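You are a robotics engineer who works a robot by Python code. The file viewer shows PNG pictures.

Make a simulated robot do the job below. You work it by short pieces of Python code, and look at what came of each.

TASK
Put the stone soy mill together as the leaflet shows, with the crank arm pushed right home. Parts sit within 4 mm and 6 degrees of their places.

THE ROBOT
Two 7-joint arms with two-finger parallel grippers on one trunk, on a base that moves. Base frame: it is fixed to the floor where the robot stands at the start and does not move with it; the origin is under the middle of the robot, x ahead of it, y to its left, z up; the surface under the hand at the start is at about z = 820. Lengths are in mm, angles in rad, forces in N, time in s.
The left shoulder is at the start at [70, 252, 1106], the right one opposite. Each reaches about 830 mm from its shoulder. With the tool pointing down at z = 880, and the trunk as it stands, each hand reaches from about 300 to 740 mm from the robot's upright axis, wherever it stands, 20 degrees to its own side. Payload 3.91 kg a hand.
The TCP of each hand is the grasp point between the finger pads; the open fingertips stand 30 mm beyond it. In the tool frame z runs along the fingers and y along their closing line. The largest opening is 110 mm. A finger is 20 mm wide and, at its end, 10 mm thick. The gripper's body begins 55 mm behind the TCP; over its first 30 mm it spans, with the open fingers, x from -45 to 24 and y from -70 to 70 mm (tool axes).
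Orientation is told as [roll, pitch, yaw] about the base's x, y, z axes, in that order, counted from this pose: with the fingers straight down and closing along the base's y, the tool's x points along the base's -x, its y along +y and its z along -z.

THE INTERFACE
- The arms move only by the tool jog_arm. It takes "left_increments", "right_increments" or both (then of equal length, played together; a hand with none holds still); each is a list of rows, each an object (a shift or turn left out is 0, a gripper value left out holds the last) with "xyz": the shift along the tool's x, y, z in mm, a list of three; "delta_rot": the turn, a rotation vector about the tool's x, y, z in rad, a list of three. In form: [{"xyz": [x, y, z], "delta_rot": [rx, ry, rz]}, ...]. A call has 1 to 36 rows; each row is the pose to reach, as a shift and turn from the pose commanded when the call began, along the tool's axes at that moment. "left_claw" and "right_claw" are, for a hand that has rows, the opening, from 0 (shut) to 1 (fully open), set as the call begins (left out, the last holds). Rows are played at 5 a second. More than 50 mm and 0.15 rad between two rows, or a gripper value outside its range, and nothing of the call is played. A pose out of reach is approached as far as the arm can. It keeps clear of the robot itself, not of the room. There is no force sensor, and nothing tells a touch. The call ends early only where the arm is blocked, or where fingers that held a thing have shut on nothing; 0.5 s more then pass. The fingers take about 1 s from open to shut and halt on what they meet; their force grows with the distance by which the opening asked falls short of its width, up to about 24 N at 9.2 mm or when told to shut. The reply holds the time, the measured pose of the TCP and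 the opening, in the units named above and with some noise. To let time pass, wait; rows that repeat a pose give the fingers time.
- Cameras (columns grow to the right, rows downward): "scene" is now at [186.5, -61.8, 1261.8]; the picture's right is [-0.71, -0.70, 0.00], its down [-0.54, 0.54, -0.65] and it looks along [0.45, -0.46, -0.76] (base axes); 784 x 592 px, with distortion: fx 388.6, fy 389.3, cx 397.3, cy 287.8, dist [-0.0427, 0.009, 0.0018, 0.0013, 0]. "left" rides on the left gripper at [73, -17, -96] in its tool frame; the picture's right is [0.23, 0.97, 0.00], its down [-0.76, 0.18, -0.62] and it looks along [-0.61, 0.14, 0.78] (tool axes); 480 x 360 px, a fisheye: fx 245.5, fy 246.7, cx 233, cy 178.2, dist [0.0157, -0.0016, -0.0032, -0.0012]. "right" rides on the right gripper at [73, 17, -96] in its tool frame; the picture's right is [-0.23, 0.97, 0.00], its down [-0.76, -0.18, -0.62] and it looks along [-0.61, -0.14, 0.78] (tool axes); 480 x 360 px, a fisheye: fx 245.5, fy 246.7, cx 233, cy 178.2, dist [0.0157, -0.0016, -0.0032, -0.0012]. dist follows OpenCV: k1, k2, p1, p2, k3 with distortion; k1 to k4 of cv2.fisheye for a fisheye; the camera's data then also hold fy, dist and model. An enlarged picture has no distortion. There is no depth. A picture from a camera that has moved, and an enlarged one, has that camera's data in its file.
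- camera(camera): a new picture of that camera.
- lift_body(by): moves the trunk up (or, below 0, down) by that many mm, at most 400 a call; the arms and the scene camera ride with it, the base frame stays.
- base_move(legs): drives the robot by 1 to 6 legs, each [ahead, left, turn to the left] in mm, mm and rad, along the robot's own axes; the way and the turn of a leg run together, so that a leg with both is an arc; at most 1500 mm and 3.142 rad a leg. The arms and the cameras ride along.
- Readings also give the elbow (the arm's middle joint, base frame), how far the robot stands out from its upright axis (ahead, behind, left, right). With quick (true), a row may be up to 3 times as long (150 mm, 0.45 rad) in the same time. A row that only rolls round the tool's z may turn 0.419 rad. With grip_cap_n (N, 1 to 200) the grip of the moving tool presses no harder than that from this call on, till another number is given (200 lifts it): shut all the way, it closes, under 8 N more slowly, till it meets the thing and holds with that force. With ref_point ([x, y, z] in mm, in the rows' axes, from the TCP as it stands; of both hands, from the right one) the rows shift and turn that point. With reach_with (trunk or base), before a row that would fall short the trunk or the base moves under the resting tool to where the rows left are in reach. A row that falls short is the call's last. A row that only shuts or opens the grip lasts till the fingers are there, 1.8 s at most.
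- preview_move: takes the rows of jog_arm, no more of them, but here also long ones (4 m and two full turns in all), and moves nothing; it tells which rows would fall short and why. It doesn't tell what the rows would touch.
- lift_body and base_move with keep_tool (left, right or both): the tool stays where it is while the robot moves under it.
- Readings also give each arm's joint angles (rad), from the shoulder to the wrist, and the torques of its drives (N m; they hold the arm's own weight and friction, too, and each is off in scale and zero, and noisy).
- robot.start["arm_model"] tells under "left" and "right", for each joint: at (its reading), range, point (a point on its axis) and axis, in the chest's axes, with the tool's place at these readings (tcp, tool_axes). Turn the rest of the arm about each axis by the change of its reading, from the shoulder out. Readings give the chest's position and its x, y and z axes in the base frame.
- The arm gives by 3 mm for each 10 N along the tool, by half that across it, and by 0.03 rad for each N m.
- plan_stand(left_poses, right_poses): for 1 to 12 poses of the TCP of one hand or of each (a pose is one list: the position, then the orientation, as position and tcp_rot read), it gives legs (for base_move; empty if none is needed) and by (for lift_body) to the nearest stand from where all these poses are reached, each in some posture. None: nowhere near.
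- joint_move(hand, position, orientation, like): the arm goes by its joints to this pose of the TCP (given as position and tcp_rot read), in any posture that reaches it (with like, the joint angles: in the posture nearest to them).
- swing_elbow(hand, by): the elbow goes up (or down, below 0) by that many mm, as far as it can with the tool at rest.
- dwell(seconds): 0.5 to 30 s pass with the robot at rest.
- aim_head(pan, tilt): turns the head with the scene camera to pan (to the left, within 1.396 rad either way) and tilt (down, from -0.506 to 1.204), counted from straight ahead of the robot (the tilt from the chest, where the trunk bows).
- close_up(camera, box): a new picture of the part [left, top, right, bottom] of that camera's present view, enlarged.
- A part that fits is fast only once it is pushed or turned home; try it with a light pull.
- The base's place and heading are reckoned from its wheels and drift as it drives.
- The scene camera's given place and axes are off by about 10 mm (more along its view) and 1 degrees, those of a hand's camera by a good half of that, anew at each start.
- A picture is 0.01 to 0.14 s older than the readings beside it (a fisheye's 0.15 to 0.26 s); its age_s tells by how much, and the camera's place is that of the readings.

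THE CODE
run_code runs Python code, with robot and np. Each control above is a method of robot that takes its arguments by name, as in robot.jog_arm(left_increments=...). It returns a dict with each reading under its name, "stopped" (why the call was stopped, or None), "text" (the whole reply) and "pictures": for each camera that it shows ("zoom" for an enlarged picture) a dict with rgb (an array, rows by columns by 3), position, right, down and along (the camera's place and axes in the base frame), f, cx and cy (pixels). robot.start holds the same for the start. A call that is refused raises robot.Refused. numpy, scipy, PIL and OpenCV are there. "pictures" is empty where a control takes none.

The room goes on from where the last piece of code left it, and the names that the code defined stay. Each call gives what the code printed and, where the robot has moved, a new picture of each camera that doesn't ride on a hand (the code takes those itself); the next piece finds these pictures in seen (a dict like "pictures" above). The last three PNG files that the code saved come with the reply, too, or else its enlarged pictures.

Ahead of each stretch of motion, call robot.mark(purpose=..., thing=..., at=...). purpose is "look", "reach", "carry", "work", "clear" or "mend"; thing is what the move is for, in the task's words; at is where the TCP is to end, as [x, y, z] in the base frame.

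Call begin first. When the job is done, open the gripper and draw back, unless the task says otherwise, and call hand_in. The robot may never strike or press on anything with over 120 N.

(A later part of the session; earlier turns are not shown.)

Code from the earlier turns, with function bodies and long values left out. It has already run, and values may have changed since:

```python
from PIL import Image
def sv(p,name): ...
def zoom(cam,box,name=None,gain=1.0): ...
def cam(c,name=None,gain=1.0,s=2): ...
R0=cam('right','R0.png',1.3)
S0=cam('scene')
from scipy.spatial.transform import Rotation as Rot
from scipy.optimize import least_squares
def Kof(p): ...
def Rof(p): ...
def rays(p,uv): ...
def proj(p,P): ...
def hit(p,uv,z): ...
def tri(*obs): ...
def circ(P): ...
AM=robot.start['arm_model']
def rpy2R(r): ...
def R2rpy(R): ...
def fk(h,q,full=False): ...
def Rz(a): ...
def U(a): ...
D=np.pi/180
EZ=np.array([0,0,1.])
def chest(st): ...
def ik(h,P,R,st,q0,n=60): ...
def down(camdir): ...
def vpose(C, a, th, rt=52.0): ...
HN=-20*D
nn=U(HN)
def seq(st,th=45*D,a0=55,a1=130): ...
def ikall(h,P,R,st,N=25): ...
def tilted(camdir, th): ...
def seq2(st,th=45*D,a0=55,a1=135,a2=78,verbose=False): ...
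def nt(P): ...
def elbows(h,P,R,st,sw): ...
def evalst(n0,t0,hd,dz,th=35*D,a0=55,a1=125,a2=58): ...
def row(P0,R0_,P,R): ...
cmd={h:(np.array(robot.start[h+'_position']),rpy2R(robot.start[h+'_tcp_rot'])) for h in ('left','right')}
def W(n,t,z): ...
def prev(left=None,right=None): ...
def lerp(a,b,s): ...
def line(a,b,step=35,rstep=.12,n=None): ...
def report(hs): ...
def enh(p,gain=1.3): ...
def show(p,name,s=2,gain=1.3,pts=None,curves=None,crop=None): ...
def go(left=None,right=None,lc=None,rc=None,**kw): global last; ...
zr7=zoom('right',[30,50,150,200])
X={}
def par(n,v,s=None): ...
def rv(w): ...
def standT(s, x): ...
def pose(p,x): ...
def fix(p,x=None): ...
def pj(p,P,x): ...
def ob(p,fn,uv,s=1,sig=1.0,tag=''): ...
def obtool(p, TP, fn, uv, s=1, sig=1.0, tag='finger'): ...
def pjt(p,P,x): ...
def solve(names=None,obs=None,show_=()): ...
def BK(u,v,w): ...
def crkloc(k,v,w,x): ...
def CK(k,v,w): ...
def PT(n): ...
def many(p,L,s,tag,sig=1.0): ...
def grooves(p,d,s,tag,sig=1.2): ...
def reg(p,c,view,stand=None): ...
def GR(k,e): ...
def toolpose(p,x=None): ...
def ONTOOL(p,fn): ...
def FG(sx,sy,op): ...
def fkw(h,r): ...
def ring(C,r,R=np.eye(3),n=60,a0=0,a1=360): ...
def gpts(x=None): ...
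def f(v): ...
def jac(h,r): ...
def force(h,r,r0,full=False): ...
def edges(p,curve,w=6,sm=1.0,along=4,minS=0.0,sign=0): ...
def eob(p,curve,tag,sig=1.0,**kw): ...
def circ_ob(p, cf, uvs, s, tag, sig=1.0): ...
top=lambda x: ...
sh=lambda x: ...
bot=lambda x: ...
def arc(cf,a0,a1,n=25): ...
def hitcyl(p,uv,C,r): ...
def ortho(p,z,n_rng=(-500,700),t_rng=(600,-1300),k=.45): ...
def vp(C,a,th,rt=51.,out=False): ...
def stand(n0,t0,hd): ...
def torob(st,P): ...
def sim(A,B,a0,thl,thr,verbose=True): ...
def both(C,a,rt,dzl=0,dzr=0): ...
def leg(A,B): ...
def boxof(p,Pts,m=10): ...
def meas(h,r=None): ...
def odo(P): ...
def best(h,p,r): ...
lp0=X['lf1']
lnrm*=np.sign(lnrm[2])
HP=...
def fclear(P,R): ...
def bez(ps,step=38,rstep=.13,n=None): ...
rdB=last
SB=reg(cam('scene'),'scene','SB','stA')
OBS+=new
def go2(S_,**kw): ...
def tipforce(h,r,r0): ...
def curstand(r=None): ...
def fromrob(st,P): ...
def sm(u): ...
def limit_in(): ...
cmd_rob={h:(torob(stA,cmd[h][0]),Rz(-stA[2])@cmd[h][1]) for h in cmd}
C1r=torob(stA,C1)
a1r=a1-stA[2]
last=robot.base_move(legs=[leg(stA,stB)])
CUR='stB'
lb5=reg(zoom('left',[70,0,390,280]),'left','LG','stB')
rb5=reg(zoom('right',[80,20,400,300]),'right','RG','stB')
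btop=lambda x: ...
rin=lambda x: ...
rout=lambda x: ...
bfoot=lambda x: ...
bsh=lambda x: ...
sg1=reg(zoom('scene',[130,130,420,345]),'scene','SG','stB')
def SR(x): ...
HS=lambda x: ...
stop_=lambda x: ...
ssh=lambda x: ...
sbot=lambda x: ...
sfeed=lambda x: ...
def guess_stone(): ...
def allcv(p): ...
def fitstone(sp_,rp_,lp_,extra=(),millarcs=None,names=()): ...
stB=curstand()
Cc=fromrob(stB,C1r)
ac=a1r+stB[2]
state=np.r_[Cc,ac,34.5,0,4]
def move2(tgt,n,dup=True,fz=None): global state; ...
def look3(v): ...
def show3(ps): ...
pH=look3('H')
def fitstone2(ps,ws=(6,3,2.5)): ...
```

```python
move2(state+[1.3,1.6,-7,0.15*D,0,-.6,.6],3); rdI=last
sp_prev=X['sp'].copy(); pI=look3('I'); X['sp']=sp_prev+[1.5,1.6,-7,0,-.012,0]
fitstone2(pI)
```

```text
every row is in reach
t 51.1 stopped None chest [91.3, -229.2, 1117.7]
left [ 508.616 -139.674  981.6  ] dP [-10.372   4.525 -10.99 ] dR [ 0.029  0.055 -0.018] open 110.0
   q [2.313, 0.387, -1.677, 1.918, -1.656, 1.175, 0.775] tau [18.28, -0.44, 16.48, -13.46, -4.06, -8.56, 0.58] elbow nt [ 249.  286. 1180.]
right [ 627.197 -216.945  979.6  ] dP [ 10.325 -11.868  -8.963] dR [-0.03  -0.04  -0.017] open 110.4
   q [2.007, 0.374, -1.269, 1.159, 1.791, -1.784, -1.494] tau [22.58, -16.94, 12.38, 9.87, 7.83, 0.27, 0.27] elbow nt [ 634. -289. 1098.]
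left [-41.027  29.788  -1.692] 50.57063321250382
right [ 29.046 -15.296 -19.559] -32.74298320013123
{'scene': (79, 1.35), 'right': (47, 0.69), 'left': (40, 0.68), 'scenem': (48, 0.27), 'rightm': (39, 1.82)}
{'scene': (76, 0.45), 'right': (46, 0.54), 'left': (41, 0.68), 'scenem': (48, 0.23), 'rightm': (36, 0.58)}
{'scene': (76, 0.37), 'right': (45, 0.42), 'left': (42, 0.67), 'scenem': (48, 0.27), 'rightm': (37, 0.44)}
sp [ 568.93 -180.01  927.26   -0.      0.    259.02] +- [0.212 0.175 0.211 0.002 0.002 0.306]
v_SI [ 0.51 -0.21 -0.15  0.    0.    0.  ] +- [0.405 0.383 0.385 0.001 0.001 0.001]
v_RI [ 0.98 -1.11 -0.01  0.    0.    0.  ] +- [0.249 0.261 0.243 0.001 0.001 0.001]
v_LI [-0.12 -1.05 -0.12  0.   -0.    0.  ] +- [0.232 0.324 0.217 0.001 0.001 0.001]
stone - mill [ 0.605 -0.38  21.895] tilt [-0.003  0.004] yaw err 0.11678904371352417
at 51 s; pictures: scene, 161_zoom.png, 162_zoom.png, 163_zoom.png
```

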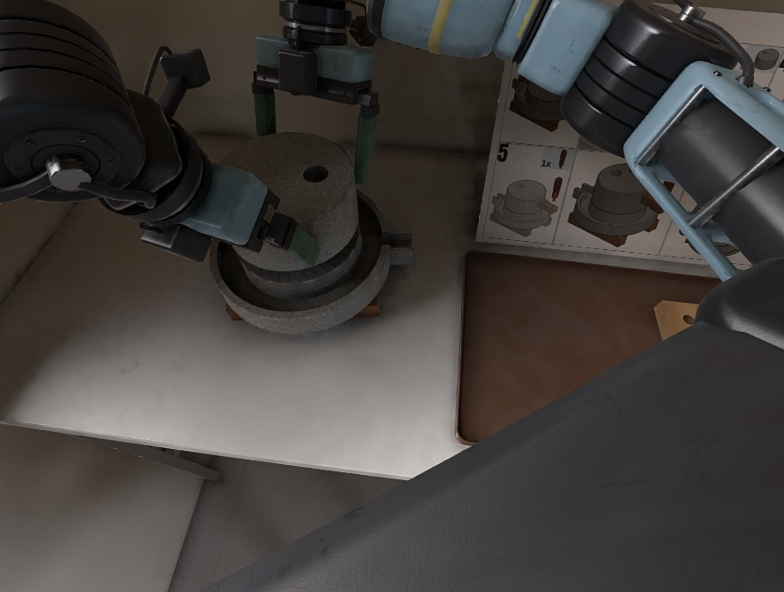

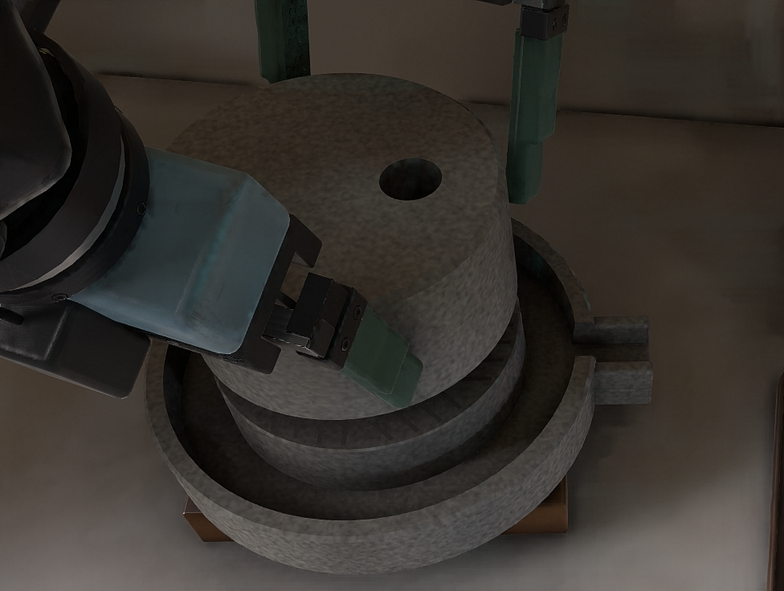

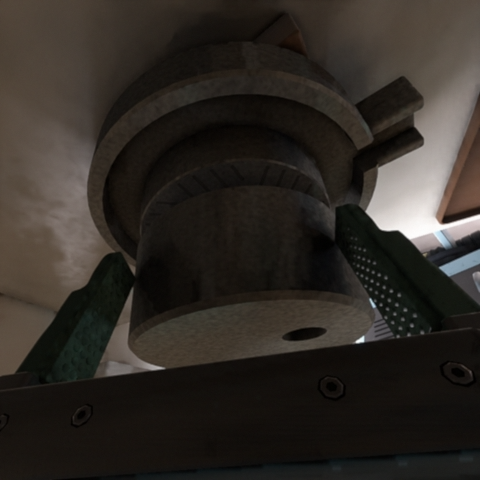

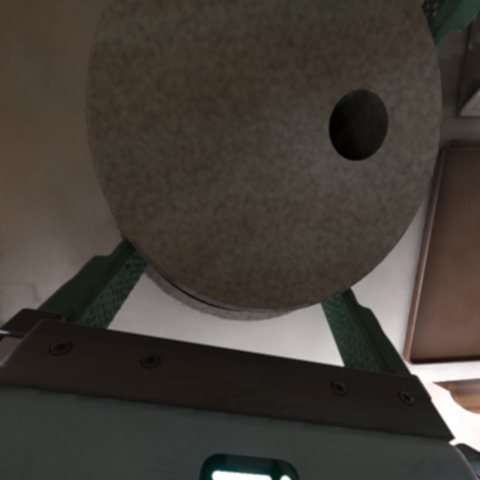

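```python
tg=state+[-.7,.4,-28,0,0,-.2,.2]
move2(tg,9,dup=False); rdJ=last
sp_prev=X['sp'].copy(); pJ=look3('J'); guess_stone(); print(X['sp']); X['sp']=np.r_[X['mill'][:3],0,0,259]
fitstone2(pJ); show3(pJ)
```

```text
every row is in reach
t 53.1 stopped None chest [90.9, -229.3, 1120.0]
left [ 507.22  -140.779  959.9  ] dP [-11.068   3.02   -4.49 ] dR [ 0.026  0.042 -0.019] open 110.0
   q [2.279, 0.387, -1.723, 1.936, -1.723, 1.129, 0.805] tau [15.22, -0.91, 13.74, -12.87, -3.69, -7.79, 0.46] elbow nt [ 250.  291. 1171.]
right [ 624.998 -217.453  959.   ] dP [  8.826 -12.776  -1.763] dR [-0.028 -0.041 -0.018] open 110.4
   q [1.963, 0.379, -1.276, 1.166, 1.766, -1.752, -1.51] tau [17.47, -18.82, 8.93, 11.08, 7.5, 0.14, 0.1] elbow nt [ 633. -291. 1083.]
left [-42.045  30.269   8.295] 51.68873827847534
right [ 31.607 -17.051 -10.055] -35.844973187707
[ 565.984 -179.139  905.314    0.008    0.015  258.567]
{'scene': (74, 1.59), 'right': (22, 1.78), 'left': (40, 0.67), 'scenem': (46, 1.06), 'rightm': (23, 2.42)}
{'scene': (70, 0.79), 'right': (27, 1.04), 'left': (42, 0.69), 'scenem': (42, 0.38), 'rightm': (19, 1.34)}
{'scene': (65, 0.56), 'right': (33, 0.89), 'left': (42, 0.66), 'scenem': (45, 0.41), 'rightm': (20, 1.09)}
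sp [ 568.   -179.62  906.5    -0.     -0.    258.92] +- [0.249 0.211 0.25  0.003 0.002 0.32 ]
v_SJ [ 0.23 -0.38 -0.92  0.    0.   -0.  ] +- [0.415 0.389 0.417 0.001 0.001 0.001]
v_RJ [ 0.48 -0.46  1.58 -0.   -0.   -0.  ] +- [0.283 0.283 0.274 0.001 0.001 0.001]
v_LJ [ 0.4  -0.97 -0.09  0.    0.    0.  ] +- [0.247 0.348 0.24  0.001 0.001 0.001]
stone - mill [-0.326  0.01   1.139] tilt [-0.004 -0.004] yaw err 0.01614960762042017
at 53 s; pictures: scene, a.png, b.png, c.png
```

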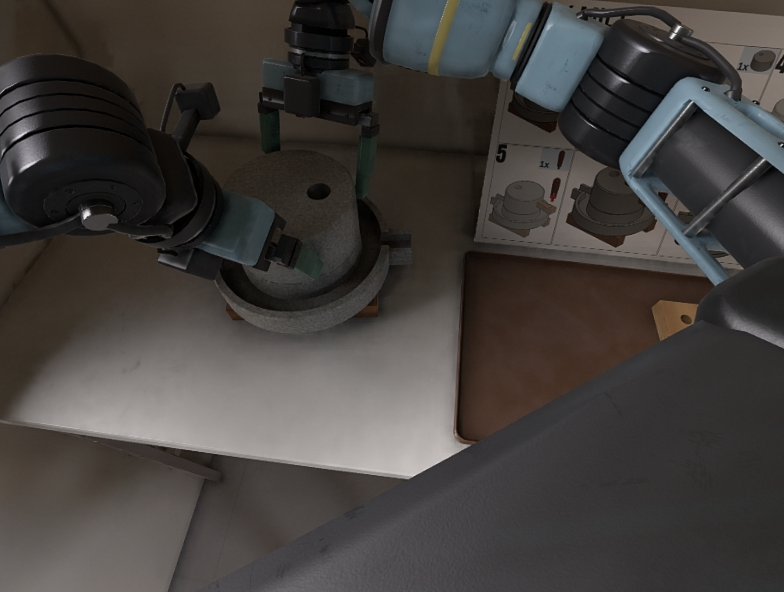

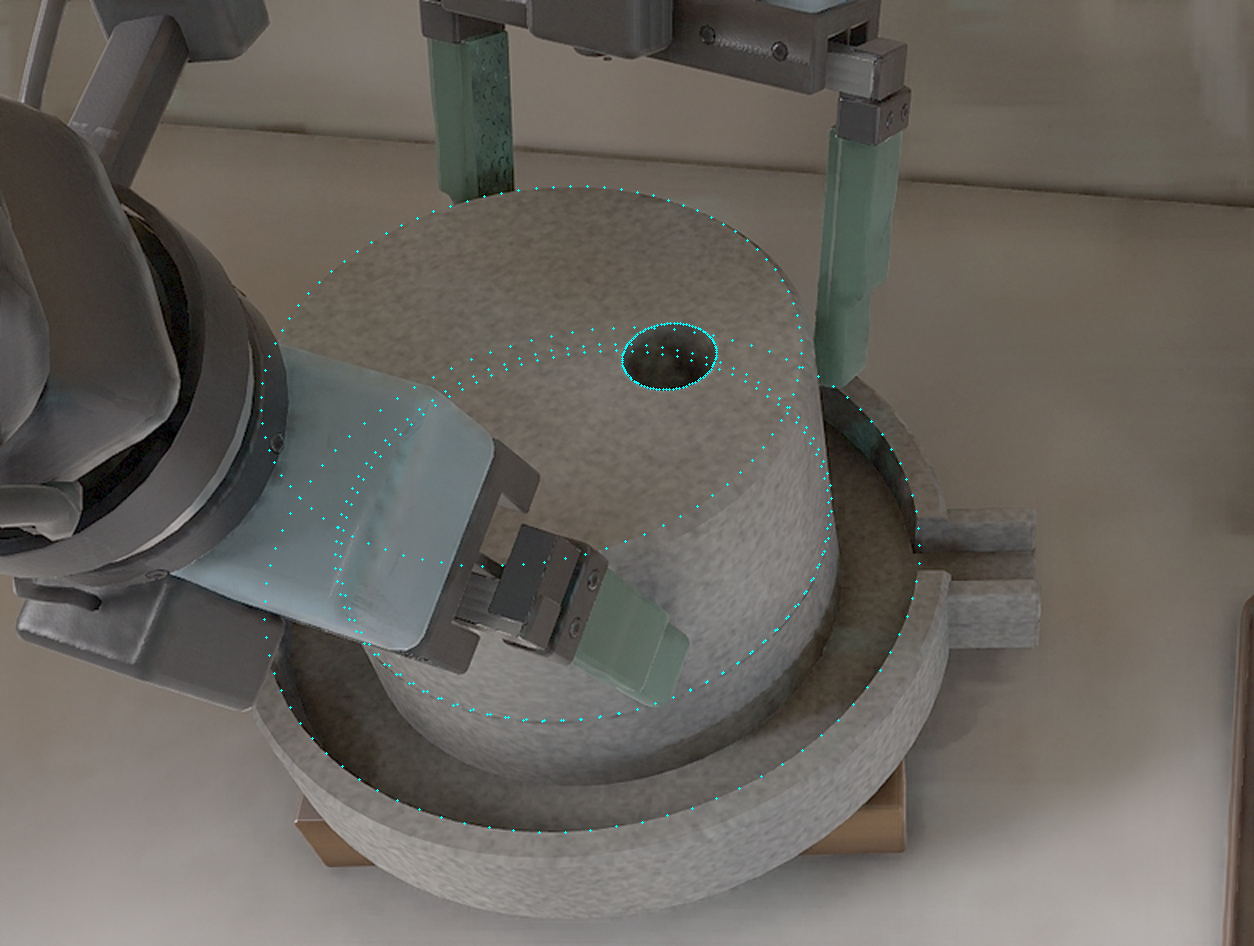

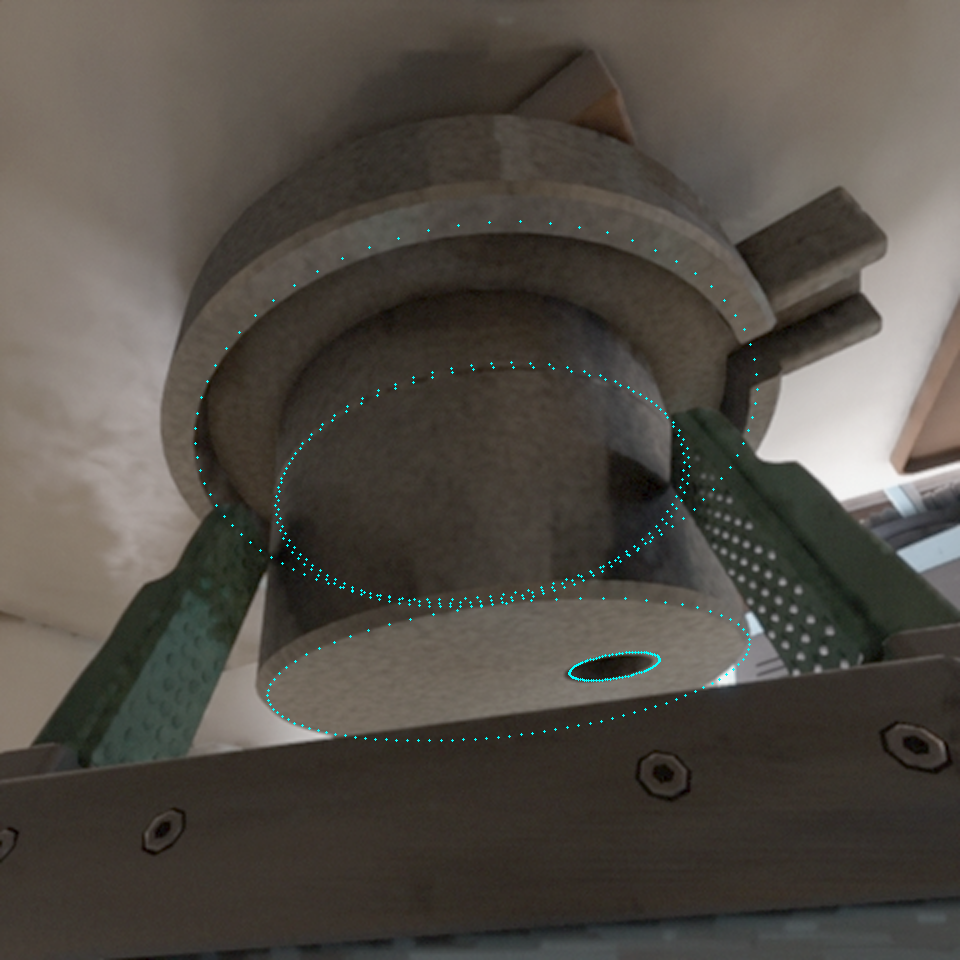

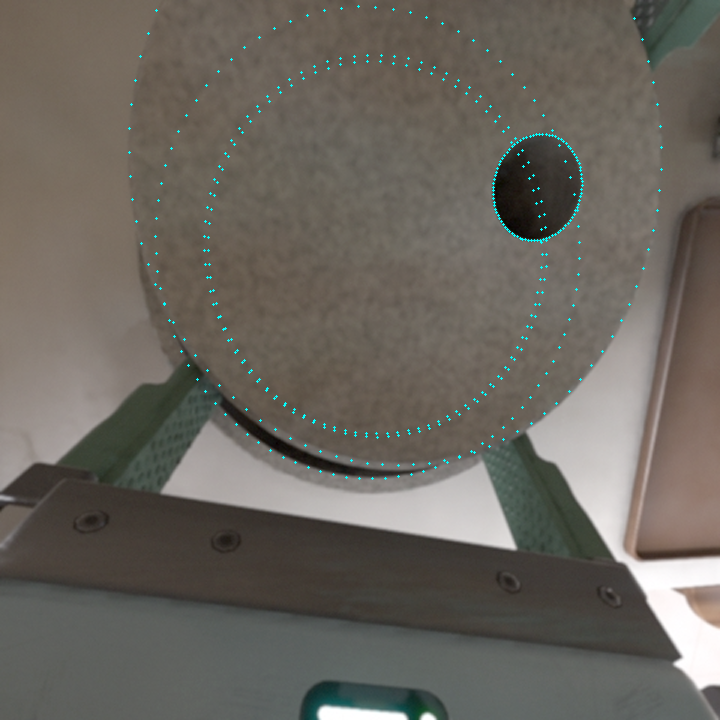

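```python
q1,q2_=fix(SB),fix(S0)
def az(q,uv): d=rays(q,uv)[0]; return q['position'][:2],d[:2]/np.linalg.norm(d[:2])
def cross2(a,b): s=np.linalg.solve(np.c_[a[1],-b[1]],b[0]-a[0]); return nt(np.r_[a[0]+s[0]*a[1],0])
for uv in [(470,60),(488,60),(475,5),(492,5)]: print(np.arctan2(*az(q1,uv)[1][::-1])/D+20,nt(q1['position']))
qR=fix(R0)
for uv in [(5,133),(5,142),(35,103),(38,107)]: print(np.arctan2(*az(qR,uv)[1][::-1])/D+20,nt(qR['position']))
print(cross2(az(q1,(479,60)),az(qR,(5,137))),cross2(az(q2_,(730,130)),az(qR,(5,137))))
# leaflet's top view on its own plane
q=fix(zr7)
def onleaf(uv): d=rays(q,np.array(uv)/2)[0]; o=q['position']; return o+d*((lp0-o)@lnrm)/(d@lnrm)
ex=(X['lf2']-(X['lf3']+X['lf4'])/2); ex/=np.linalg.norm(ex); ey=np.cross(lnrm,ex)
f2=lambda uv:np.array([onleaf(uv)@ex,onleaf(uv)@ey])
c_,r_,s_=circ([f2(u) for u in [(263,660),(520,459),(838,725),(585,914),(720,520),(340,820)]]); k=110.2/r_; print(r_,s_)
print('stone r',circ([f2(u) for u in [(381,665),(555,531),(766,705),(595,836)]])[1]*k)
for uv in [(243,434),(313,401),(331,507),(393,475),(428,573),(465,550),(655,737),(849,855)]: print(uv,(f2(uv)-c_)*k)
```

```text
-58.16859209206575 [ 241.516 -303.145 1262.73 ]
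-60.65033654141756 [ 241.516 -303.145 1262.73 ]
-57.72416344091984 [ 241.516 -303.145 1262.73 ]
-59.841001340844926 [ 241.516 -303.145 1262.73 ]
-66.24856565369508 [ 329.982 -301.099 1254.32 ]
-64.4931874700123 [ 329.982 -301.099 1254.32 ]
-67.85454387005132 [ 329.982 -301.099 1254.32 ]
-66.36332533599445 [ 329.982 -301.099 1254.32 ]
[ 634.435 -967.926    0.   ] [ 285.14  -202.885    0.   ]
51.68069038538032 0.0824179311069227
stone r 74.54648970812036
(243, 434) [150.654  13.849]
(313, 401) [150.272 -15.641]
(331, 507) [113.039  14.017]
(393, 475) [112.31  -13.761]
(428, 573) [73.462  9.363]
(465, 550) [73.47  -9.064]
(655, 737) [-35.209   0.498]
(849, 855) [-138.159  -17.518]
at 53 s; pictures: none, as the robot has not moved
```

```python
M3=X['mill'][:3]; aS=(X['mill'][3]+180)*D; aC=X['crk'][2]*D
def atip(P,R): return np.array(P)-30*R[:,2],R   # pose from the fingertips' place
def simL(st,thc=10,thh=28,ah=80):
    q=[2.2,.4,-1.6,1.8,-1.4,1.5,-2.0]
    for nm,(P,R) in [('crank',atip(np.r_[X['crk'][:2],829],tilted(aC,thc*D))),('crank up',atip(np.r_[X['crk'][:2],1000],tilted(aC,thc*D))),('mid',atip(W(470,-100,1010),tilted((aC+aS)/2,thc*D))),
                     ('ins0',atip(M3+U(aS)*185+[0,0,35],tilted(aS,thc*D))),('ins1',atip(M3+U(aS)*130+[0,0,35],tilted(aS,thc*D))),
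                     ('hnd',atip(X['hnd']-[0,0,35],tilted(ah*D,thh*D))),('hnd up',atip(X['hnd']+[0,0,100],tilted(ah*D,thh*D))),('hmid',atip(W(470,-100,1060),tilted(ah*D,thh*D))),('hndM',atip(M3+U(aS)*134+[0,0,100],tilted(ah*D,thh*D)))]:
        q,e,m,el=ik('left',P,R,st,q); print(nm,q,round(e,1),round(m,2),nt(el).round())
stC=stand(110,-200,-15); simL(stC,ah=55)
print(torob(stC,np.r_[X['crk'][:2],0]),torob(stC,X['hnd']),torob(stC,M3))
```

```text
crank [ 2.004 -0.07  -1.665  1.445 -1.572  1.311 -2.972] 110.9 0.03 [ 547. -111. 1078.]
crank up [ 2.121 -0.109 -1.274  1.401 -1.517  1.703 -2.972] 107.2 0.03 [ 542. -122. 1128.]
mid [ 1.816  0.86  -0.764  2.437 -1.216  1.912 -2.972] 19.1 0.03 [ 528.  196. 1066.]
ins0 [ 2.173  1.818 -1.483  2.028 -1.372  1.634 -2.972] 219.0 0.03 [ 278.  357. 1104.]
ins1 [ 2.283  1.718 -1.585  2.107 -1.382  1.617 -2.972] 183.3 0.03 [ 312.  352. 1102.]
hnd [ 1.963 -0.097 -1.447  1.144 -1.565  1.184 -2.972] 108.1 0.03 [ 542. -119. 1071.]
hnd up [ 2.122 -0.154 -1.216  1.063 -1.539  1.436 -2.972] 104.8 0.03 [ 536. -135. 1129.]
hmid [ 1.532  0.692 -0.213  2.377 -1.111  1.977 -2.972] 40.1 0.03 [526. 164. 995.]
hndM [ 1.079  1.024  0.3    1.586 -1.163  1.977 -2.972] 356.0 0.03 [427. 275. 982.]
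[ 432.039 -141.025    0.   ] [ 528.09  -192.285  928.793] [410.566 343.547 905.363]
at 53 s; pictures: none, as the robot has not moved
```

```python
def simL(st,thc=10,thh=28,ah=80):
    q=[2.2,.4,-1.6,1.8,-1.4,1.5,2.0]
    for nm,(P,R) in [('crank',atip(np.r_[X['crk'][:2],829],tilted(aC,thc*D))),('crank up',atip(np.r_[X['crk'][:2],900],tilted(aC,thc*D))),('mid',atip(W(540,-100,1000),tilted((aC+aS)/2,thc*D))),('mid2',atip(W(550,150,1000),tilted(aS,thc*D))),
                     ('ins0',atip(M3+U(aS)*185+[0,0,35],tilted(aS,thc*D))),('ins1',atip(M3+U(aS)*130+[0,0,35],tilted(aS,thc*D))),
                     ('hnd',atip(X['hnd']-[0,0,35],tilted(ah*D,thh*D))),('hnd up',atip(X['hnd']+[0,0,30],tilted(ah*D,thh*D))),('hmid',atip(W(560,-100,1060),tilted(ah*D,thh*D))),('hndM',atip(M3+U(aS)*134+[0,0,100],tilted(ah*D,thh*D)))]:
        q,e,m,el=ik('left',P,R,st,q); print(nm,q,round(e,1),round(m,2),nt(el).round())
stC=stand(110,-215,-15); simL(stC,ah=40)
stC=stand(110,-235,-12); simL(stC,thc=5,ah=40)
```

```text
crank [ 1.994 -0.023 -1.653  1.51  -1.592  1.322  2.777] 0.0 0.23 [ 553. -112. 1074.]
crank up [ 2.314 -0.041 -1.796  1.528 -1.254  1.192  2.742] 0.0 0.26 [ 545. -115. 1176.]
mid [ 2.459  1.078 -1.615  2.245 -1.192  1.519  2.8  ] 0.0 0.2 [ 481.  235. 1173.]
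mid2 [ 1.447  1.875 -0.708  2.118 -1.16   1.567  2.334] 0.0 0.39 [ 277.  336. 1173.]
ins0 [ 1.127  2.025 -0.777  1.992 -1.112  1.247  2.032] 0.0 0.52 [ 269.  322. 1222.]
ins1 [ 0.832  2.077 -0.528  2.079 -1.054  1.111  2.154] 0.0 0.43 [ 299.  304. 1255.]
hnd [-0.982  2.536  1.405  1.494 -1.24   0.975  2.62 ] 387.8 0.03 [ 566.   95. 1124.]
hnd up [-0.868  2.536  1.435  1.479 -1.123  1.033  2.604] 381.6 0.03 [ 562.   96. 1158.]
hmid [-0.148  2.089  0.922  1.997 -0.699  1.326  2.057] 0.0 0.48 [ 439.  245. 1242.]
hndM [-0.273  1.516  1.103  1.735 -1.04   1.917  1.603] 0.0 0.09 [ 345.  329. 1103.]
crank [ 2.024 -0.084 -1.683  1.496 -1.59   1.378  2.777] 0.0 0.22 [ 540. -128. 1084.]
crank up [ 2.329 -0.101 -1.792  1.513 -1.27   1.266  2.742] 0.0 0.26 [ 531. -131. 1180.]
mid [ 2.494  1.003 -1.657  2.211 -1.207  1.567  2.778] 0.0 0.22 [ 470.  217. 1185.]
mid2 [ 1.763  1.673 -0.907  2.078 -1.307  1.792  2.396] 0.0 0.22 [ 296.  324. 1127.]
ins0 [ 1.191  1.855 -0.701  1.955 -1.292  1.442  2.122] 0.0 0.56 [ 270.  321. 1179.]
ins1 [ 0.685  2.    -0.32   2.037 -1.165  1.223  2.222] 0.0 0.48 [ 301.  295. 1239.]
hnd [-0.983  2.536  1.41   1.517 -1.237  0.98   2.601] 393.3 0.03 [ 549.   98. 1124.]
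hnd up [-0.867  2.536  1.439  1.502 -1.116  1.035  2.583] 387.0 0.03 [ 545.   99. 1158.]
hmid [-0.184  2.12   0.942  1.955 -0.686  1.346  1.994] 0.0 0.45 [ 423.  233. 1244.]
hndM [ 0.23   1.621  0.511  1.658 -1.     1.862  1.501] 0.0 0.15 [ 333.  314. 1129.]
at 53 s; pictures: none, as the robot has not moved
```

```python
stC=stand(100,-285,-4); simL(stC,ah=58)
print(torob(stC,np.r_[X['crk'][:2],0]),torob(stC,X['hnd']),torob(stC,M3))
import glob,os
print(sorted(glob.glob('*scene*'))[-30:])
Image.fromarray(np.hstack([show(S0,None,3,1.5,crop=[620,40,784,240]),show(SB,None,3,1.5,crop=[400,0,560,200]),show(R0,None,6,1.5,crop=[0,70,70,170])])).save('a.png')
```

```text
crank [ 2.008 -0.054 -1.673  1.541 -1.559  1.317  2.644] 0.0 0.35 [ 513. -109. 1078.]
crank up [ 2.27  -0.061 -1.735  1.559 -1.29   1.248  2.622] 0.0 0.34 [ 509. -111. 1163.]
mid [ 2.411  0.982 -1.609  2.075 -1.197  1.544  2.536] 0.0 0.44 [ 405.  207. 1173.]
mid2 [ 2.198  1.483 -1.359  1.839 -1.323  1.782  2.207] 0.0 0.22 [ 268.  286. 1119.]
ins0 [ 2.004  1.515 -1.338  1.681 -1.396  1.657  1.982] 0.0 0.35 [ 259.  288. 1109.]
ins1 [ 2.042  1.455 -1.375  1.786 -1.394  1.63   2.145] 0.0 0.38 [ 279.  283. 1109.]
hnd [ 2.092 -0.1   -1.644  1.234 -1.336  1.054  2.704] 0.0 0.3 [ 511. -124. 1107.]
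hnd up [ 2.359 -0.12  -1.808  1.224 -0.981  0.982  2.628] 0.0 0.28 [ 499. -129. 1189.]
hmid [ 2.37   1.056 -1.475  1.897 -0.965  1.508  2.353] 0.0 0.5 [ 388.  223. 1163.]
hndM [ 2.267  1.391 -1.508  1.478 -1.056  1.811  1.645] 0.0 0.2 [ 297.  277. 1124.]
[ 401.239 -135.38     0.   ] [ 485.744 -204.026  928.793] [472.621 344.386 905.363]
[]
at 53 s; pictures: a.png
```

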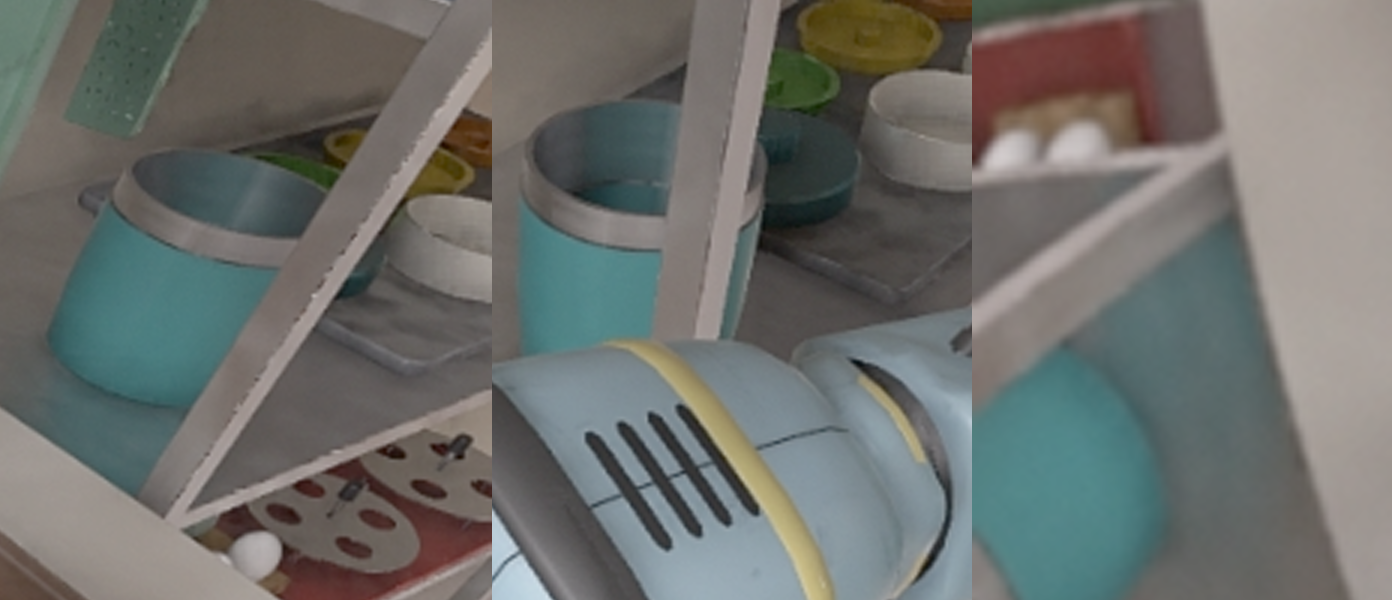

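```python
a_,b_,c_=az(fix(S0),(720,145)),az(fix(SB),(475,66.7)),az(fix(R0),(21.3,110))
print(cross2(a_,b_),cross2(b_,c_))
stB=curstand()
def rel(P,R,st=None): st=st or stB; return fromrob(st,P),Rz(st[2])@R
rls=[both(state[:3]+[0,0,dz],state[3],rt,state[5]*k,state[6]*k) for rt,dz,k in ((39,0,1),(47,0,1),(56,0,.8),(64,6,.5),(68,22,0),(70,48,0))]
Lend=rel([425,-20,1060],tilted(aC-stC[2]-35*D,10*D))
Rend=rel([440,-400,1050],tilted(235*D,20*D))
Lp=[s[0] for s in rls]+bez([rls[-1][0],(rls[-1][0][0]+[0,0,50],lerp(rls[-1][0],Lend,.3)[1]),Lend],n=15)[1:]
Rp=[s[1] for s in rls]+bez([rls[-1][1],(rls[-1][1][0]+[-15,-50,60],lerp(rls[-1][1],Rend,.2)[1]),Rend],n=15)[1:]
def steps(h,L):
    L=[cmd[h]]+L; return round(max(np.linalg.norm(L[i+1][0]-L[i][0]) for i in range(len(L)-1)),1),round(max(Rot.from_matrix(L[i][1].T@L[i+1][1]).magnitude() for i in range(len(L)-1)),3)
print(steps('left',Lp),steps('right',Rp),prev(left=Lp,right=Rp))
def fclear(P,R): 
    F=P+np.array([[x,y,30] for x in(-10,10) for y in(-66,-55,55,66)])@R.T; return round(float(np.linalg.norm(F[:,:2]-M3[:2],axis=1).min()-75)),round(float(F[:,2].min()))
print([fclear(*p) for p in Lp]); print([fclear(*p) for p in Rp])
HP2=np.vstack([HP,[[95,y,z] for y in(-5,40) for z in (-75,-125)]])
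print('leaflet',[round(float((((P+HP2@R.T)-lp0)@lnrm).min())) for P,R in Rp],'max n',max(((P+HP2@R.T)@nn).max() for P,R in Rp))
e,d=elbows('right',*Rend,stB,0); er=torob(stB,e); print(er,nt(e)); post=W(*cross2(a_,b_)[:2],0)
for s in np.linspace(0,1,6):
    st=tuple(np.array(stB)*(1-s)+np.array(stC)*s); Pp=fromrob(st,torob(stB,Rend[0])); Rr=Rz(st[2]-stB[2])@Rend[1]
    print(np.linalg.norm((fromrob(st,er)-post)[:2]).round(),np.linalg.norm((Pp+HP2@Rr.T-post)[:,:2],axis=1).min().round(),nt(Pp).round())
print('left elbow',nt(elbows('left',*Lend,stB,0)[0]))
```

```text
[ 499.03  -732.024    0.   ] [ 501.994 -736.96     0.   ]
(np.float64(26.1), 0.127) (np.float64(30.4), 0.129) every row is in reach
[(-9, 933), (-3, 933), (3, 932), (10, 937), (13, 951), (14, 977), (10, 987), (7, 994), (4, 1001), (2, 1006), (0, 1010), (-1, 1014), (-1, 1018), (-1, 1022), (-1, 1024), (-1, 1026), (-1, 1027), (-1, 1028), (-1, 1029), (-1, 1029)]
[(-13, 929), (-8, 929), (-2, 929), (4, 935), (7, 952), (9, 978), (13, 995), (20, 1005), (35, 1012), (56, 1017), (83, 1020), (112, 1021), (143, 1022), (170, 1022), (193, 1021), (212, 1020), (225, 1019), (234, 1019), (238, 1018), (239, 1018)]
leaflet [1, -6, -13, -17, -12, 0, 11, 19, 28, 37, 40, 37, 32, 27, 22, 19, 17, 16, 15, 15] max n 819.7577582461112
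[ 124.479 -574.778 1173.42 ] [ 538.382 -626.369 1173.42 ]
113.0 336.0 [ 706. -307. 1050.]
46.0 246.0 [ 685. -397. 1050.]
90.0 156.0 [ 655. -483. 1050.]
173.0 67.0 [ 615. -566. 1050.]
259.0 17.0 [ 567. -644. 1050.]
343.0 51.0 [ 511. -715. 1050.]
left elbow [ 289.37   243.979 1181.596]
at 53 s; pictures: scene
```

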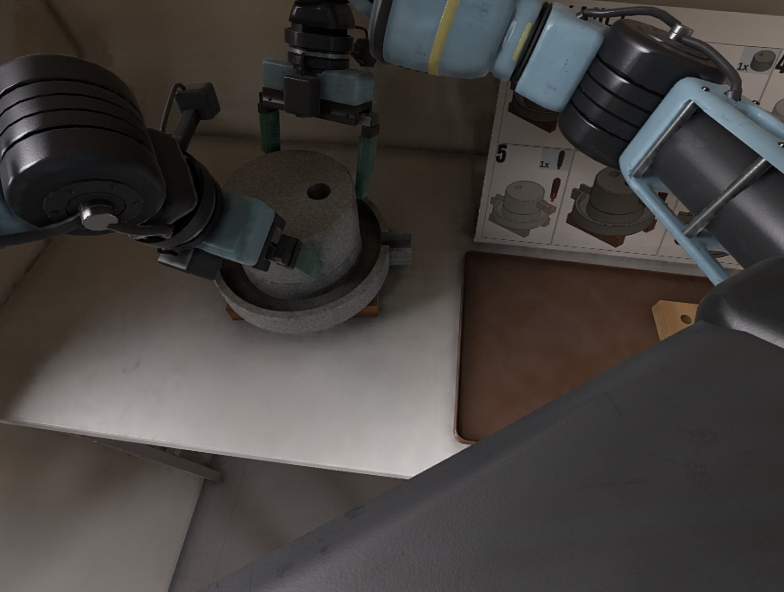

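```python
stC=stand(65,-50,23)
GC=np.r_[X['crk'][:2],0]-U(aC)*36
def simR(st,lam=20,thh=25,ah=215):
    q=[2.0,1.2,-1.4,1.8,1.6,-1.5,-.3]
    for nm,(P,R) in [('crank',atip(GC+[0,0,831],tilted(aC+np.pi,-lam*D))),('up',atip(GC+[0,0,950],tilted(aC+np.pi,-lam*D))),('mid',atip(W(500,-100,1010),tilted((aC+aS)/2+np.pi,-lam*D))),('mid2',atip(W(550,150,1010),tilted(aS+np.pi,-lam*D))),
                     ('ins0',atip(M3+U(aS)*152+[0,0,35],tilted(aS+np.pi,-lam*D))),('ins1',atip(M3+U(aS)*90+[0,0,35],tilted(aS+np.pi,-lam*D))),
                     ('hnd',atip(X['hnd']-[0,0,35],tilted(ah*D,thh*D))),('hnd up',atip(X['hnd']+[0,0,30],tilted(ah*D,thh*D))),('hmid',atip(W(560,-100,1060),tilted(ah*D,thh*D))),('hndM',atip(M3+U(aS)*134+[0,0,100],tilted(ah*D,thh*D)))]:
        q,e,m,el=ik('right',P,R,st,q); print(nm,q,round(e,1),round(m,2),nt(el).round())
simR(stC)
def fwd(hd,pitch):  # tool pointing toward heading hd, pitched down, camera on top
    z=U(hd)*np.cos(pitch)-EZ*np.sin(pitch); x=U(hd)*np.sin(pitch)+EZ*np.cos(pitch); return np.c_[x,np.cross(z,x),z]
LparkC=(W(425,235,945),fwd(HN-3*D,10*D))
Lpark_r=(torob(stC,LparkC[0]),Rz(-stC[2])@LparkC[1]); print(Lpark_r[0])
q0,e,m,el=ik('left',*rls[-1][0],stB,last['left_joint angles'],9); print(q0,e)
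sols=ikall('left',*LparkC,stC,60); sols=[s for s in sols if nt(s[2])[1]<340]
for m,q,el in sorted(sols,key=lambda s:np.abs(s[1]-q0).sum())[:8]: print(round(m,2),q,nt(el).round())
```

```text
crank [ 1.282  1.97  -1.237  2.24   1.453 -1.405 -0.225] 0.0 0.27 [ 293. -572. 1187.]
up [ 1.113  2.224 -0.838  2.252  1.788 -1.482 -0.386] 0.0 0.26 [ 256. -545. 1270.]
mid [-0.406  2.487  1.157  2.053  2.13  -1.698  0.283] 0.0 0.08 [ 511. -331. 1267.]
mid2 [-0.746  2.536  1.449  1.437  1.905 -1.858  0.025] 343.3 0.03 [ 548. -298. 1192.]
ins0 [-0.888  2.536  1.432  1.379  1.775 -1.812  0.022] 390.4 0.03 [ 557. -294. 1152.]
ins1 [-0.873  2.536  1.421  1.457  1.756 -1.816 -0.04 ] 294.3 0.03 [ 556. -295. 1155.]
hnd [-0.548  0.983  1.344  1.783  1.684 -1.557 -0.89 ] 0.0 0.45 [ 217. -578. 1022.]
hnd up [-0.621  1.047  1.545  1.77   1.761 -1.675 -0.825] 0.0 0.33 [ 230. -583. 1046.]
hmid [-0.229  1.995  1.181  2.263  1.841 -1.279  0.537] 0.0 0.25 [ 451. -477. 1218.]
hndM [-0.735  2.536  1.468  1.792  1.539 -1.238  0.869] 135.3 0.03 [ 547. -298. 1196.]
[442.74  121.681 945.   ]
[ 2.362  0.474 -1.645  2.041 -1.671  1.177  0.842] 2.6442408799561845e-13
at 53 s; pictures: none, as the robot has not moved
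```

```python
def ik_el(h,P,R,st,q0,sw):
    E,d=elbows(h,P,R,st,sw); cp,cR=chest(st); rg=np.array(AM[h]['range'])
    if E is None: return None,99,0,None
    def f(q):
        p,T,pts,ax=fk(h,q,True); return np.r_[cp+cR@p-P,200*Rot.from_matrix(cR@T@R.T).as_rotvec(),.05*(cp+cR@pts[3]-E)]
    s=least_squares(f,np.clip(q0,rg[:,0]+.01,rg[:,1]-.01),bounds=(rg[:,0],rg[:,1])); q=s.x
    return q,np.linalg.norm(s.fun[:6]),np.minimum(q-rg[:,0],rg[:,1]-q).min(),cp+cR@fk(h,q,True)[2][3]
for a in [(55,-25,19),(70,-50,22)]:
    stC=stand(*a); print(a)
    for nm,(P,R) in [('crank',atip(GC+[0,0,831],tilted(aC+np.pi,-18*D))),('ins0',atip(M3+U(aS)*150+[0,0,35],tilted(aS+np.pi,-18*D)))]:
        q,e,m,el=ik_el('right',P,R,stC,[2,.8,-1.5,1.6,1.5,-1.5,0],10*D); print(nm,q,round(e,1),round(m,2),nt(el).round())
    for hd,pt,t_ in [(0,10,245),(-10,25,225)]:
        LparkC=(W(435,t_,945),fwd(HN+hd*D,pt*D))
        for sw in (60,80):
            q,e,m,el=ik_el('left',*LparkC,stC,[.6,.2,-.3,2,-1.5,.3,1.5],sw*D); print('L',q,round(e,1),round(m,2),nt(el).round())
```

```text
(55, -25, 19)
crank [ 2.74   1.978 -2.253  2.14   1.196 -1.934 -0.444] 0.0 0.07 [ 235. -563. 1024.]
ins0 [ 2.078 -0.17  -1.391  0.91   1.347 -2.007 -0.355] 0.0 0.0 [ 481.  -54. 1110.]
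L [ 0.293 -0.272 -0.121  2.513 -2.862  0.999 -0.49 ] 11.7 0.0 [ 32. 135. 788.]
L [ 0.286 -0.313 -0.114  2.513 -2.862  1.006 -0.531] 11.1 0.0 [ 35. 123. 792.]
L [ 0.75   0.43  -0.48   2.513 -2.845  1.334  0.348] 14.9 0.0 [ 92. 387. 813.]
L [ 0.623  0.134 -0.305  2.513 -2.859  1.432  0.017] 14.9 0.0 [ 90. 291. 780.]
(70, -50, 22)
crank [ 2.629  2.065 -2.156  2.253  1.205 -1.95  -0.376] 0.0 0.06 [ 244. -580. 1021.]
ins0 [ 2.083 -0.163 -1.402  0.92   1.379 -2.007 -0.291] 0.0 0.0 [ 499.  -59. 1112.]
L [ 0.356 -0.011 -0.17   2.513 -2.862  0.979 -0.231] 9.9 0.0 [ 24. 193. 773.]
L [ 0.348 -0.057 -0.16   2.513 -2.862  0.989 -0.276] 9.5 0.0 [ 27. 179. 774.]
L [ 0.724  0.444 -0.412  2.513 -2.739  1.302  0.274] 12.4 0.0 [ 76. 367. 813.]
L [ 0.617  0.141 -0.241  2.513 -2.751  1.435 -0.047] 12.4 0.0 [ 85. 271. 781.]
at 53 s; pictures: none, as the robot has not moved
```

```python
for a in [(45,-60,16),(55,-45,14),(40,-70,20)]:
    stC=stand(*a); print(a)
    for nm,(P,R) in [('crank',atip(GC+[0,0,831],down(aC))),('mid',atip(W(560,0,1010),down(aS))),('ins0',atip(M3+U(aS)*150+[0,0,35],down(aS))),('ins1',atip(M3+U(aS)*88+[0,0,35],down(aS))),
                     ('hnd',atip(X['hnd']-[0,0,35],tilted(HN+160*D,25*D))),('hndM',atip(M3+U(aS)*134+[0,0,100],tilted(HN+180*D,25*D)))]:
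        q,e,m,el=ik_el('right',P,R,stC,[2,.8,-1.5,1.6,1.5,-1.5,2.2],-5*D); print(nm,q,round(e,1),round(m,2),nt(el).round())
stC=stand(45,-60,16)
for P,hd,pt in [([385,120,905],-35,8),([390,150,900],-25,10)]:
    Lpk=rel(P,fwd(hd*D,pt*D))
    q1,e,m,el=ik_el('left',*Lpk,stB,[.6,.2,-.3,2,-2,.6,.8],65*D); print('L',q1,round(e,1),round(m,2),nt(fromrob(stC,torob(stB,el))).round(),nt(fromrob(stC,P)).round())
    for s in np.linspace(0,1,9):
        Pp,T,pts,ax=fk('left',q0*(1-s)+q1*s,True); cp,cR=chest(stB); Pp=cp+cR@Pp; T=cR@T
        print(round(s,2),nt(Pp).round(),fclear(Pp,T),(Pp+HP@T.T)[:,2].min().round(),nt(cp+cR@pts[3]).round(),nt(cp+cR@pts[5]).round())
```

```text
(45, -60, 16)
crank [ 2.109  1.888 -1.775  2.169  1.462 -1.428  2.725] 0.0 0.28 [ 199. -616. 1098.]
mid [ 2.349  0.415 -1.562  1.607  1.82  -1.677  2.901] 0.0 0.1 [ 505. -301. 1190.]
ins0 [ 2.202 -0.152 -1.594  0.896  1.689 -1.612  2.744] 0.0 0.25 [ 470. -117. 1144.]
ins1 [ 2.21   0.069 -1.601  1.184  1.698 -1.599  2.81 ] 0.0 0.19 [ 499. -185. 1148.]
hnd [ 1.906  1.884 -1.48   2.121  1.224 -1.205  0.949] 0.0 0.39 [ 202. -616. 1122.]
hndM [ 2.281 -0.049 -1.522  1.324  1.317 -1.688  1.62 ] 0.0 0.32 [ 481. -149. 1173.]
(55, -45, 14)
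crank [ 2.111  1.875 -1.776  2.154  1.465 -1.427  2.688] 0.0 0.31 [ 194. -606. 1098.]
mid [ 2.35   0.413 -1.554  1.643  1.825 -1.675  2.905] 0.0 0.1 [ 506. -301. 1190.]
ins0 [ 2.204 -0.141 -1.59   0.975  1.691 -1.608  2.776] 0.0 0.23 [ 479. -120. 1145.]
ins1 [ 2.212  0.071 -1.598  1.24   1.699 -1.596  2.829] 0.0 0.17 [ 504. -186. 1149.]
hnd [ 1.898  1.869 -1.472  2.105  1.235 -1.193  0.913] 0.0 0.41 [ 198. -606. 1122.]
hndM [ 2.283 -0.049 -1.514  1.378  1.322 -1.694  1.64 ] 0.0 0.31 [ 487. -149. 1174.]
(40, -70, 20)
crank [ 2.102  1.988 -1.771  2.2    1.456 -1.428  2.726] 0.0 0.28 [ 199. -617. 1098.]
mid [ 2.36   0.487 -1.577  1.644  1.826 -1.675  2.934] 0.0 0.07 [ 515. -303. 1190.]
ins0 [ 2.203 -0.068 -1.601  0.954  1.691 -1.609  2.787] 0.0 0.22 [ 482. -121. 1145.]
ins1 [ 2.213  0.147 -1.608  1.231  1.699 -1.597  2.847] 0.0 0.15 [ 510. -187. 1149.]
hnd [ 1.945  1.983 -1.522  2.152  1.222 -1.205  0.95 ] 0.0 0.36 [ 203. -616. 1122.]
hndM [ 2.282  0.02  -1.531  1.357  1.321 -1.7    1.65 ] 0.0 0.31 [ 491. -149. 1173.]
L [ 0.175  0.454 -0.321  2.513 -2.788  0.541 -0.023] 14.4 0.0 [-65. 314. 811.] [382. 161. 905.]
0.0 [ 502.   49. 1008.] (14, 977) 977.0 [ 220.  304. 1190.] [ 418.   67. 1177.]
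0.12 [500.  -3. 982.] (-25, 943) 943.0 [ 230.  309. 1111.] [ 409.   59. 1136.]
0.25 [495. -40. 973.] (-23, 932) 932.0 [ 223.  305. 1032.] [ 394.   57. 1101.]
0.38 [490. -57. 974.] (-7, 934) 934.0 [198. 289. 958.] [ 376.   63. 1069.]
0.5 [484. -51. 976.] (-9, 940) 940.0 [158. 264. 893.] [ 353.   73. 1036.]
0.62 [476. -25. 970.] (-16, 939) 929.0 [104. 231. 843.] [ 324.   85. 1002.]
0.75 [459.  14. 953.] (14, 927) 908.0 [ 41. 193. 812.] [288.  96. 969.]
0.88 [428.  59. 927.] (73, 906) 881.0 [-28. 151. 800.] [244. 105. 939.]
1.0 [382. 101. 896.] (111, 883) 856.0 [-97. 110. 811.] [193. 110. 916.]
L [ 0.081  0.291 -0.22   2.513 -2.862  0.564 -0.085] 21.5 0.0 [-85. 258. 803.] [379. 192. 900.]
0.0 [ 502.   49. 1008.] (14, 977) 977.0 [ 220.  304. 1190.] [ 418.   67. 1177.]
0.12 [501. -13. 983.] (-30, 945) 945.0 [ 236.  306. 1108.] [ 409.   52. 1137.]
0.25 [495. -58. 979.] (-11, 939) 939.0 [ 232.  296. 1024.] [ 395.   46. 1103.]
0.38 [491. -77. 988.] (10, 949) 949.0 [209. 274. 945.] [ 377.   49. 1073.]
0.5 [489. -67. 995.] (0, 962) 960.0 [168. 241. 877.] [ 356.   60. 1042.]
0.62 [484. -31. 991.] (-22, 962) 945.0 [112. 200. 825.] [ 327.   75. 1007.]
0.75 [467.  21. 968.] (13, 943) 918.0 [ 46. 152. 793.] [290.  90. 971.]
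0.88 [431.  78. 930.] (65, 909) 882.0 [-27. 101. 785.] [243. 101. 936.]
1.0 [373. 130. 886.] (114, 873) 847.0 [-99.  51. 803.] [185. 107. 908.]
at 53 s; pictures: none, as the robot has not moved
```

```python
Lend=rel([440,20,1045],fwd(-50*D,48*D))
Rmid=rel([545,-190,1050],tilted(HN-100*D,5*D))
Lp=[s[0] for s in rls]+bez([rls[-1][0],(rls[-1][0][0]+[0,0,30],lerp(rls[-1][0],Lend,.3)[1]),Lend],n=13)[1:]
Rp=[s[1] for s in rls]+[(p[0],lerp(rls[-1][1],Rmid,(i+1)/12)[1]) for i,p in enumerate(bez([rls[-1][1],(rls[-1][1][0]+[-10,-20,50],rls[-1][1][1]),(Rmid[0],rls[-1][1][1])],n=13)[1:])]
print(steps('left',Lp),steps('right',Rp)); t_=prev(left=Lp,right=Rp); print(t_)
print([fclear(*p) for p in Lp]); print([fclear(*p) for p in Rp]); print(nt(Rmid[0]))
assert t_.startswith('every')
robot.mark(purpose='clear',thing='upper stone',at=odo(Rmid[0]))
go(left=Lp,right=Rp); rdK=last
sK=reg(zoom('scene',[190,105,430,340]),'scene','SK',CUR); show(sK,'a.png',1.6,1.8,curves=allcv(sK))
```

```text
(np.float64(26.1), 0.03) (np.float64(26.1), 0.112)
every row is in reach
[(-9, 933), (-3, 933), (3, 932), (10, 937), (13, 951), (14, 977), (15, 985), (17, 992), (18, 998), (19, 1002), (19, 1006), (20, 1009), (21, 1012), (23, 1014), (24, 1015), (24, 1016), (25, 1016), (25, 1016)]
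[(-13, 929), (-8, 929), (-2, 929), (4, 935), (7, 952), (9, 978), (7, 986), (6, 994), (7, 1001), (9, 1007), (12, 1011), (16, 1014), (21, 1016), (25, 1017), (27, 1017), (26, 1017), (23, 1018), (17, 1019)]
[ 678.884  -73.963 1050.   ]
t 57.2 stopped None chest [90.2, -229.6, 1120.3]
left [ 460.057 -123.45  1046.1  ] dP [-2.185 -2.043  1.1  ] dR [ 0.005 -0.002  0.002] open 109.9
   q [2.363, 0.634, -1.593, 2.26, -1.861, 1.033, 0.913] tau [10.24, -0.52, 6.82, -2.77, -0.21, -0.72, 0.01] elbow nt [ 175.  333. 1190.]
right [ 610.714 -304.605 1049.3  ] dP [-1.931 -2.91  -0.7  ] dR [ 0.003  0.003 -0.005] open 109.4
   q [2.19, 0.665, -1.346, 1.618, 1.686, -1.772, -0.061] tau [16.56, -0.94, 7.69, 0.2, -0.1, 0.02, 0.06] elbow nt [ 648. -386. 1148.]
at 57 s; pictures: scene, a.png
```

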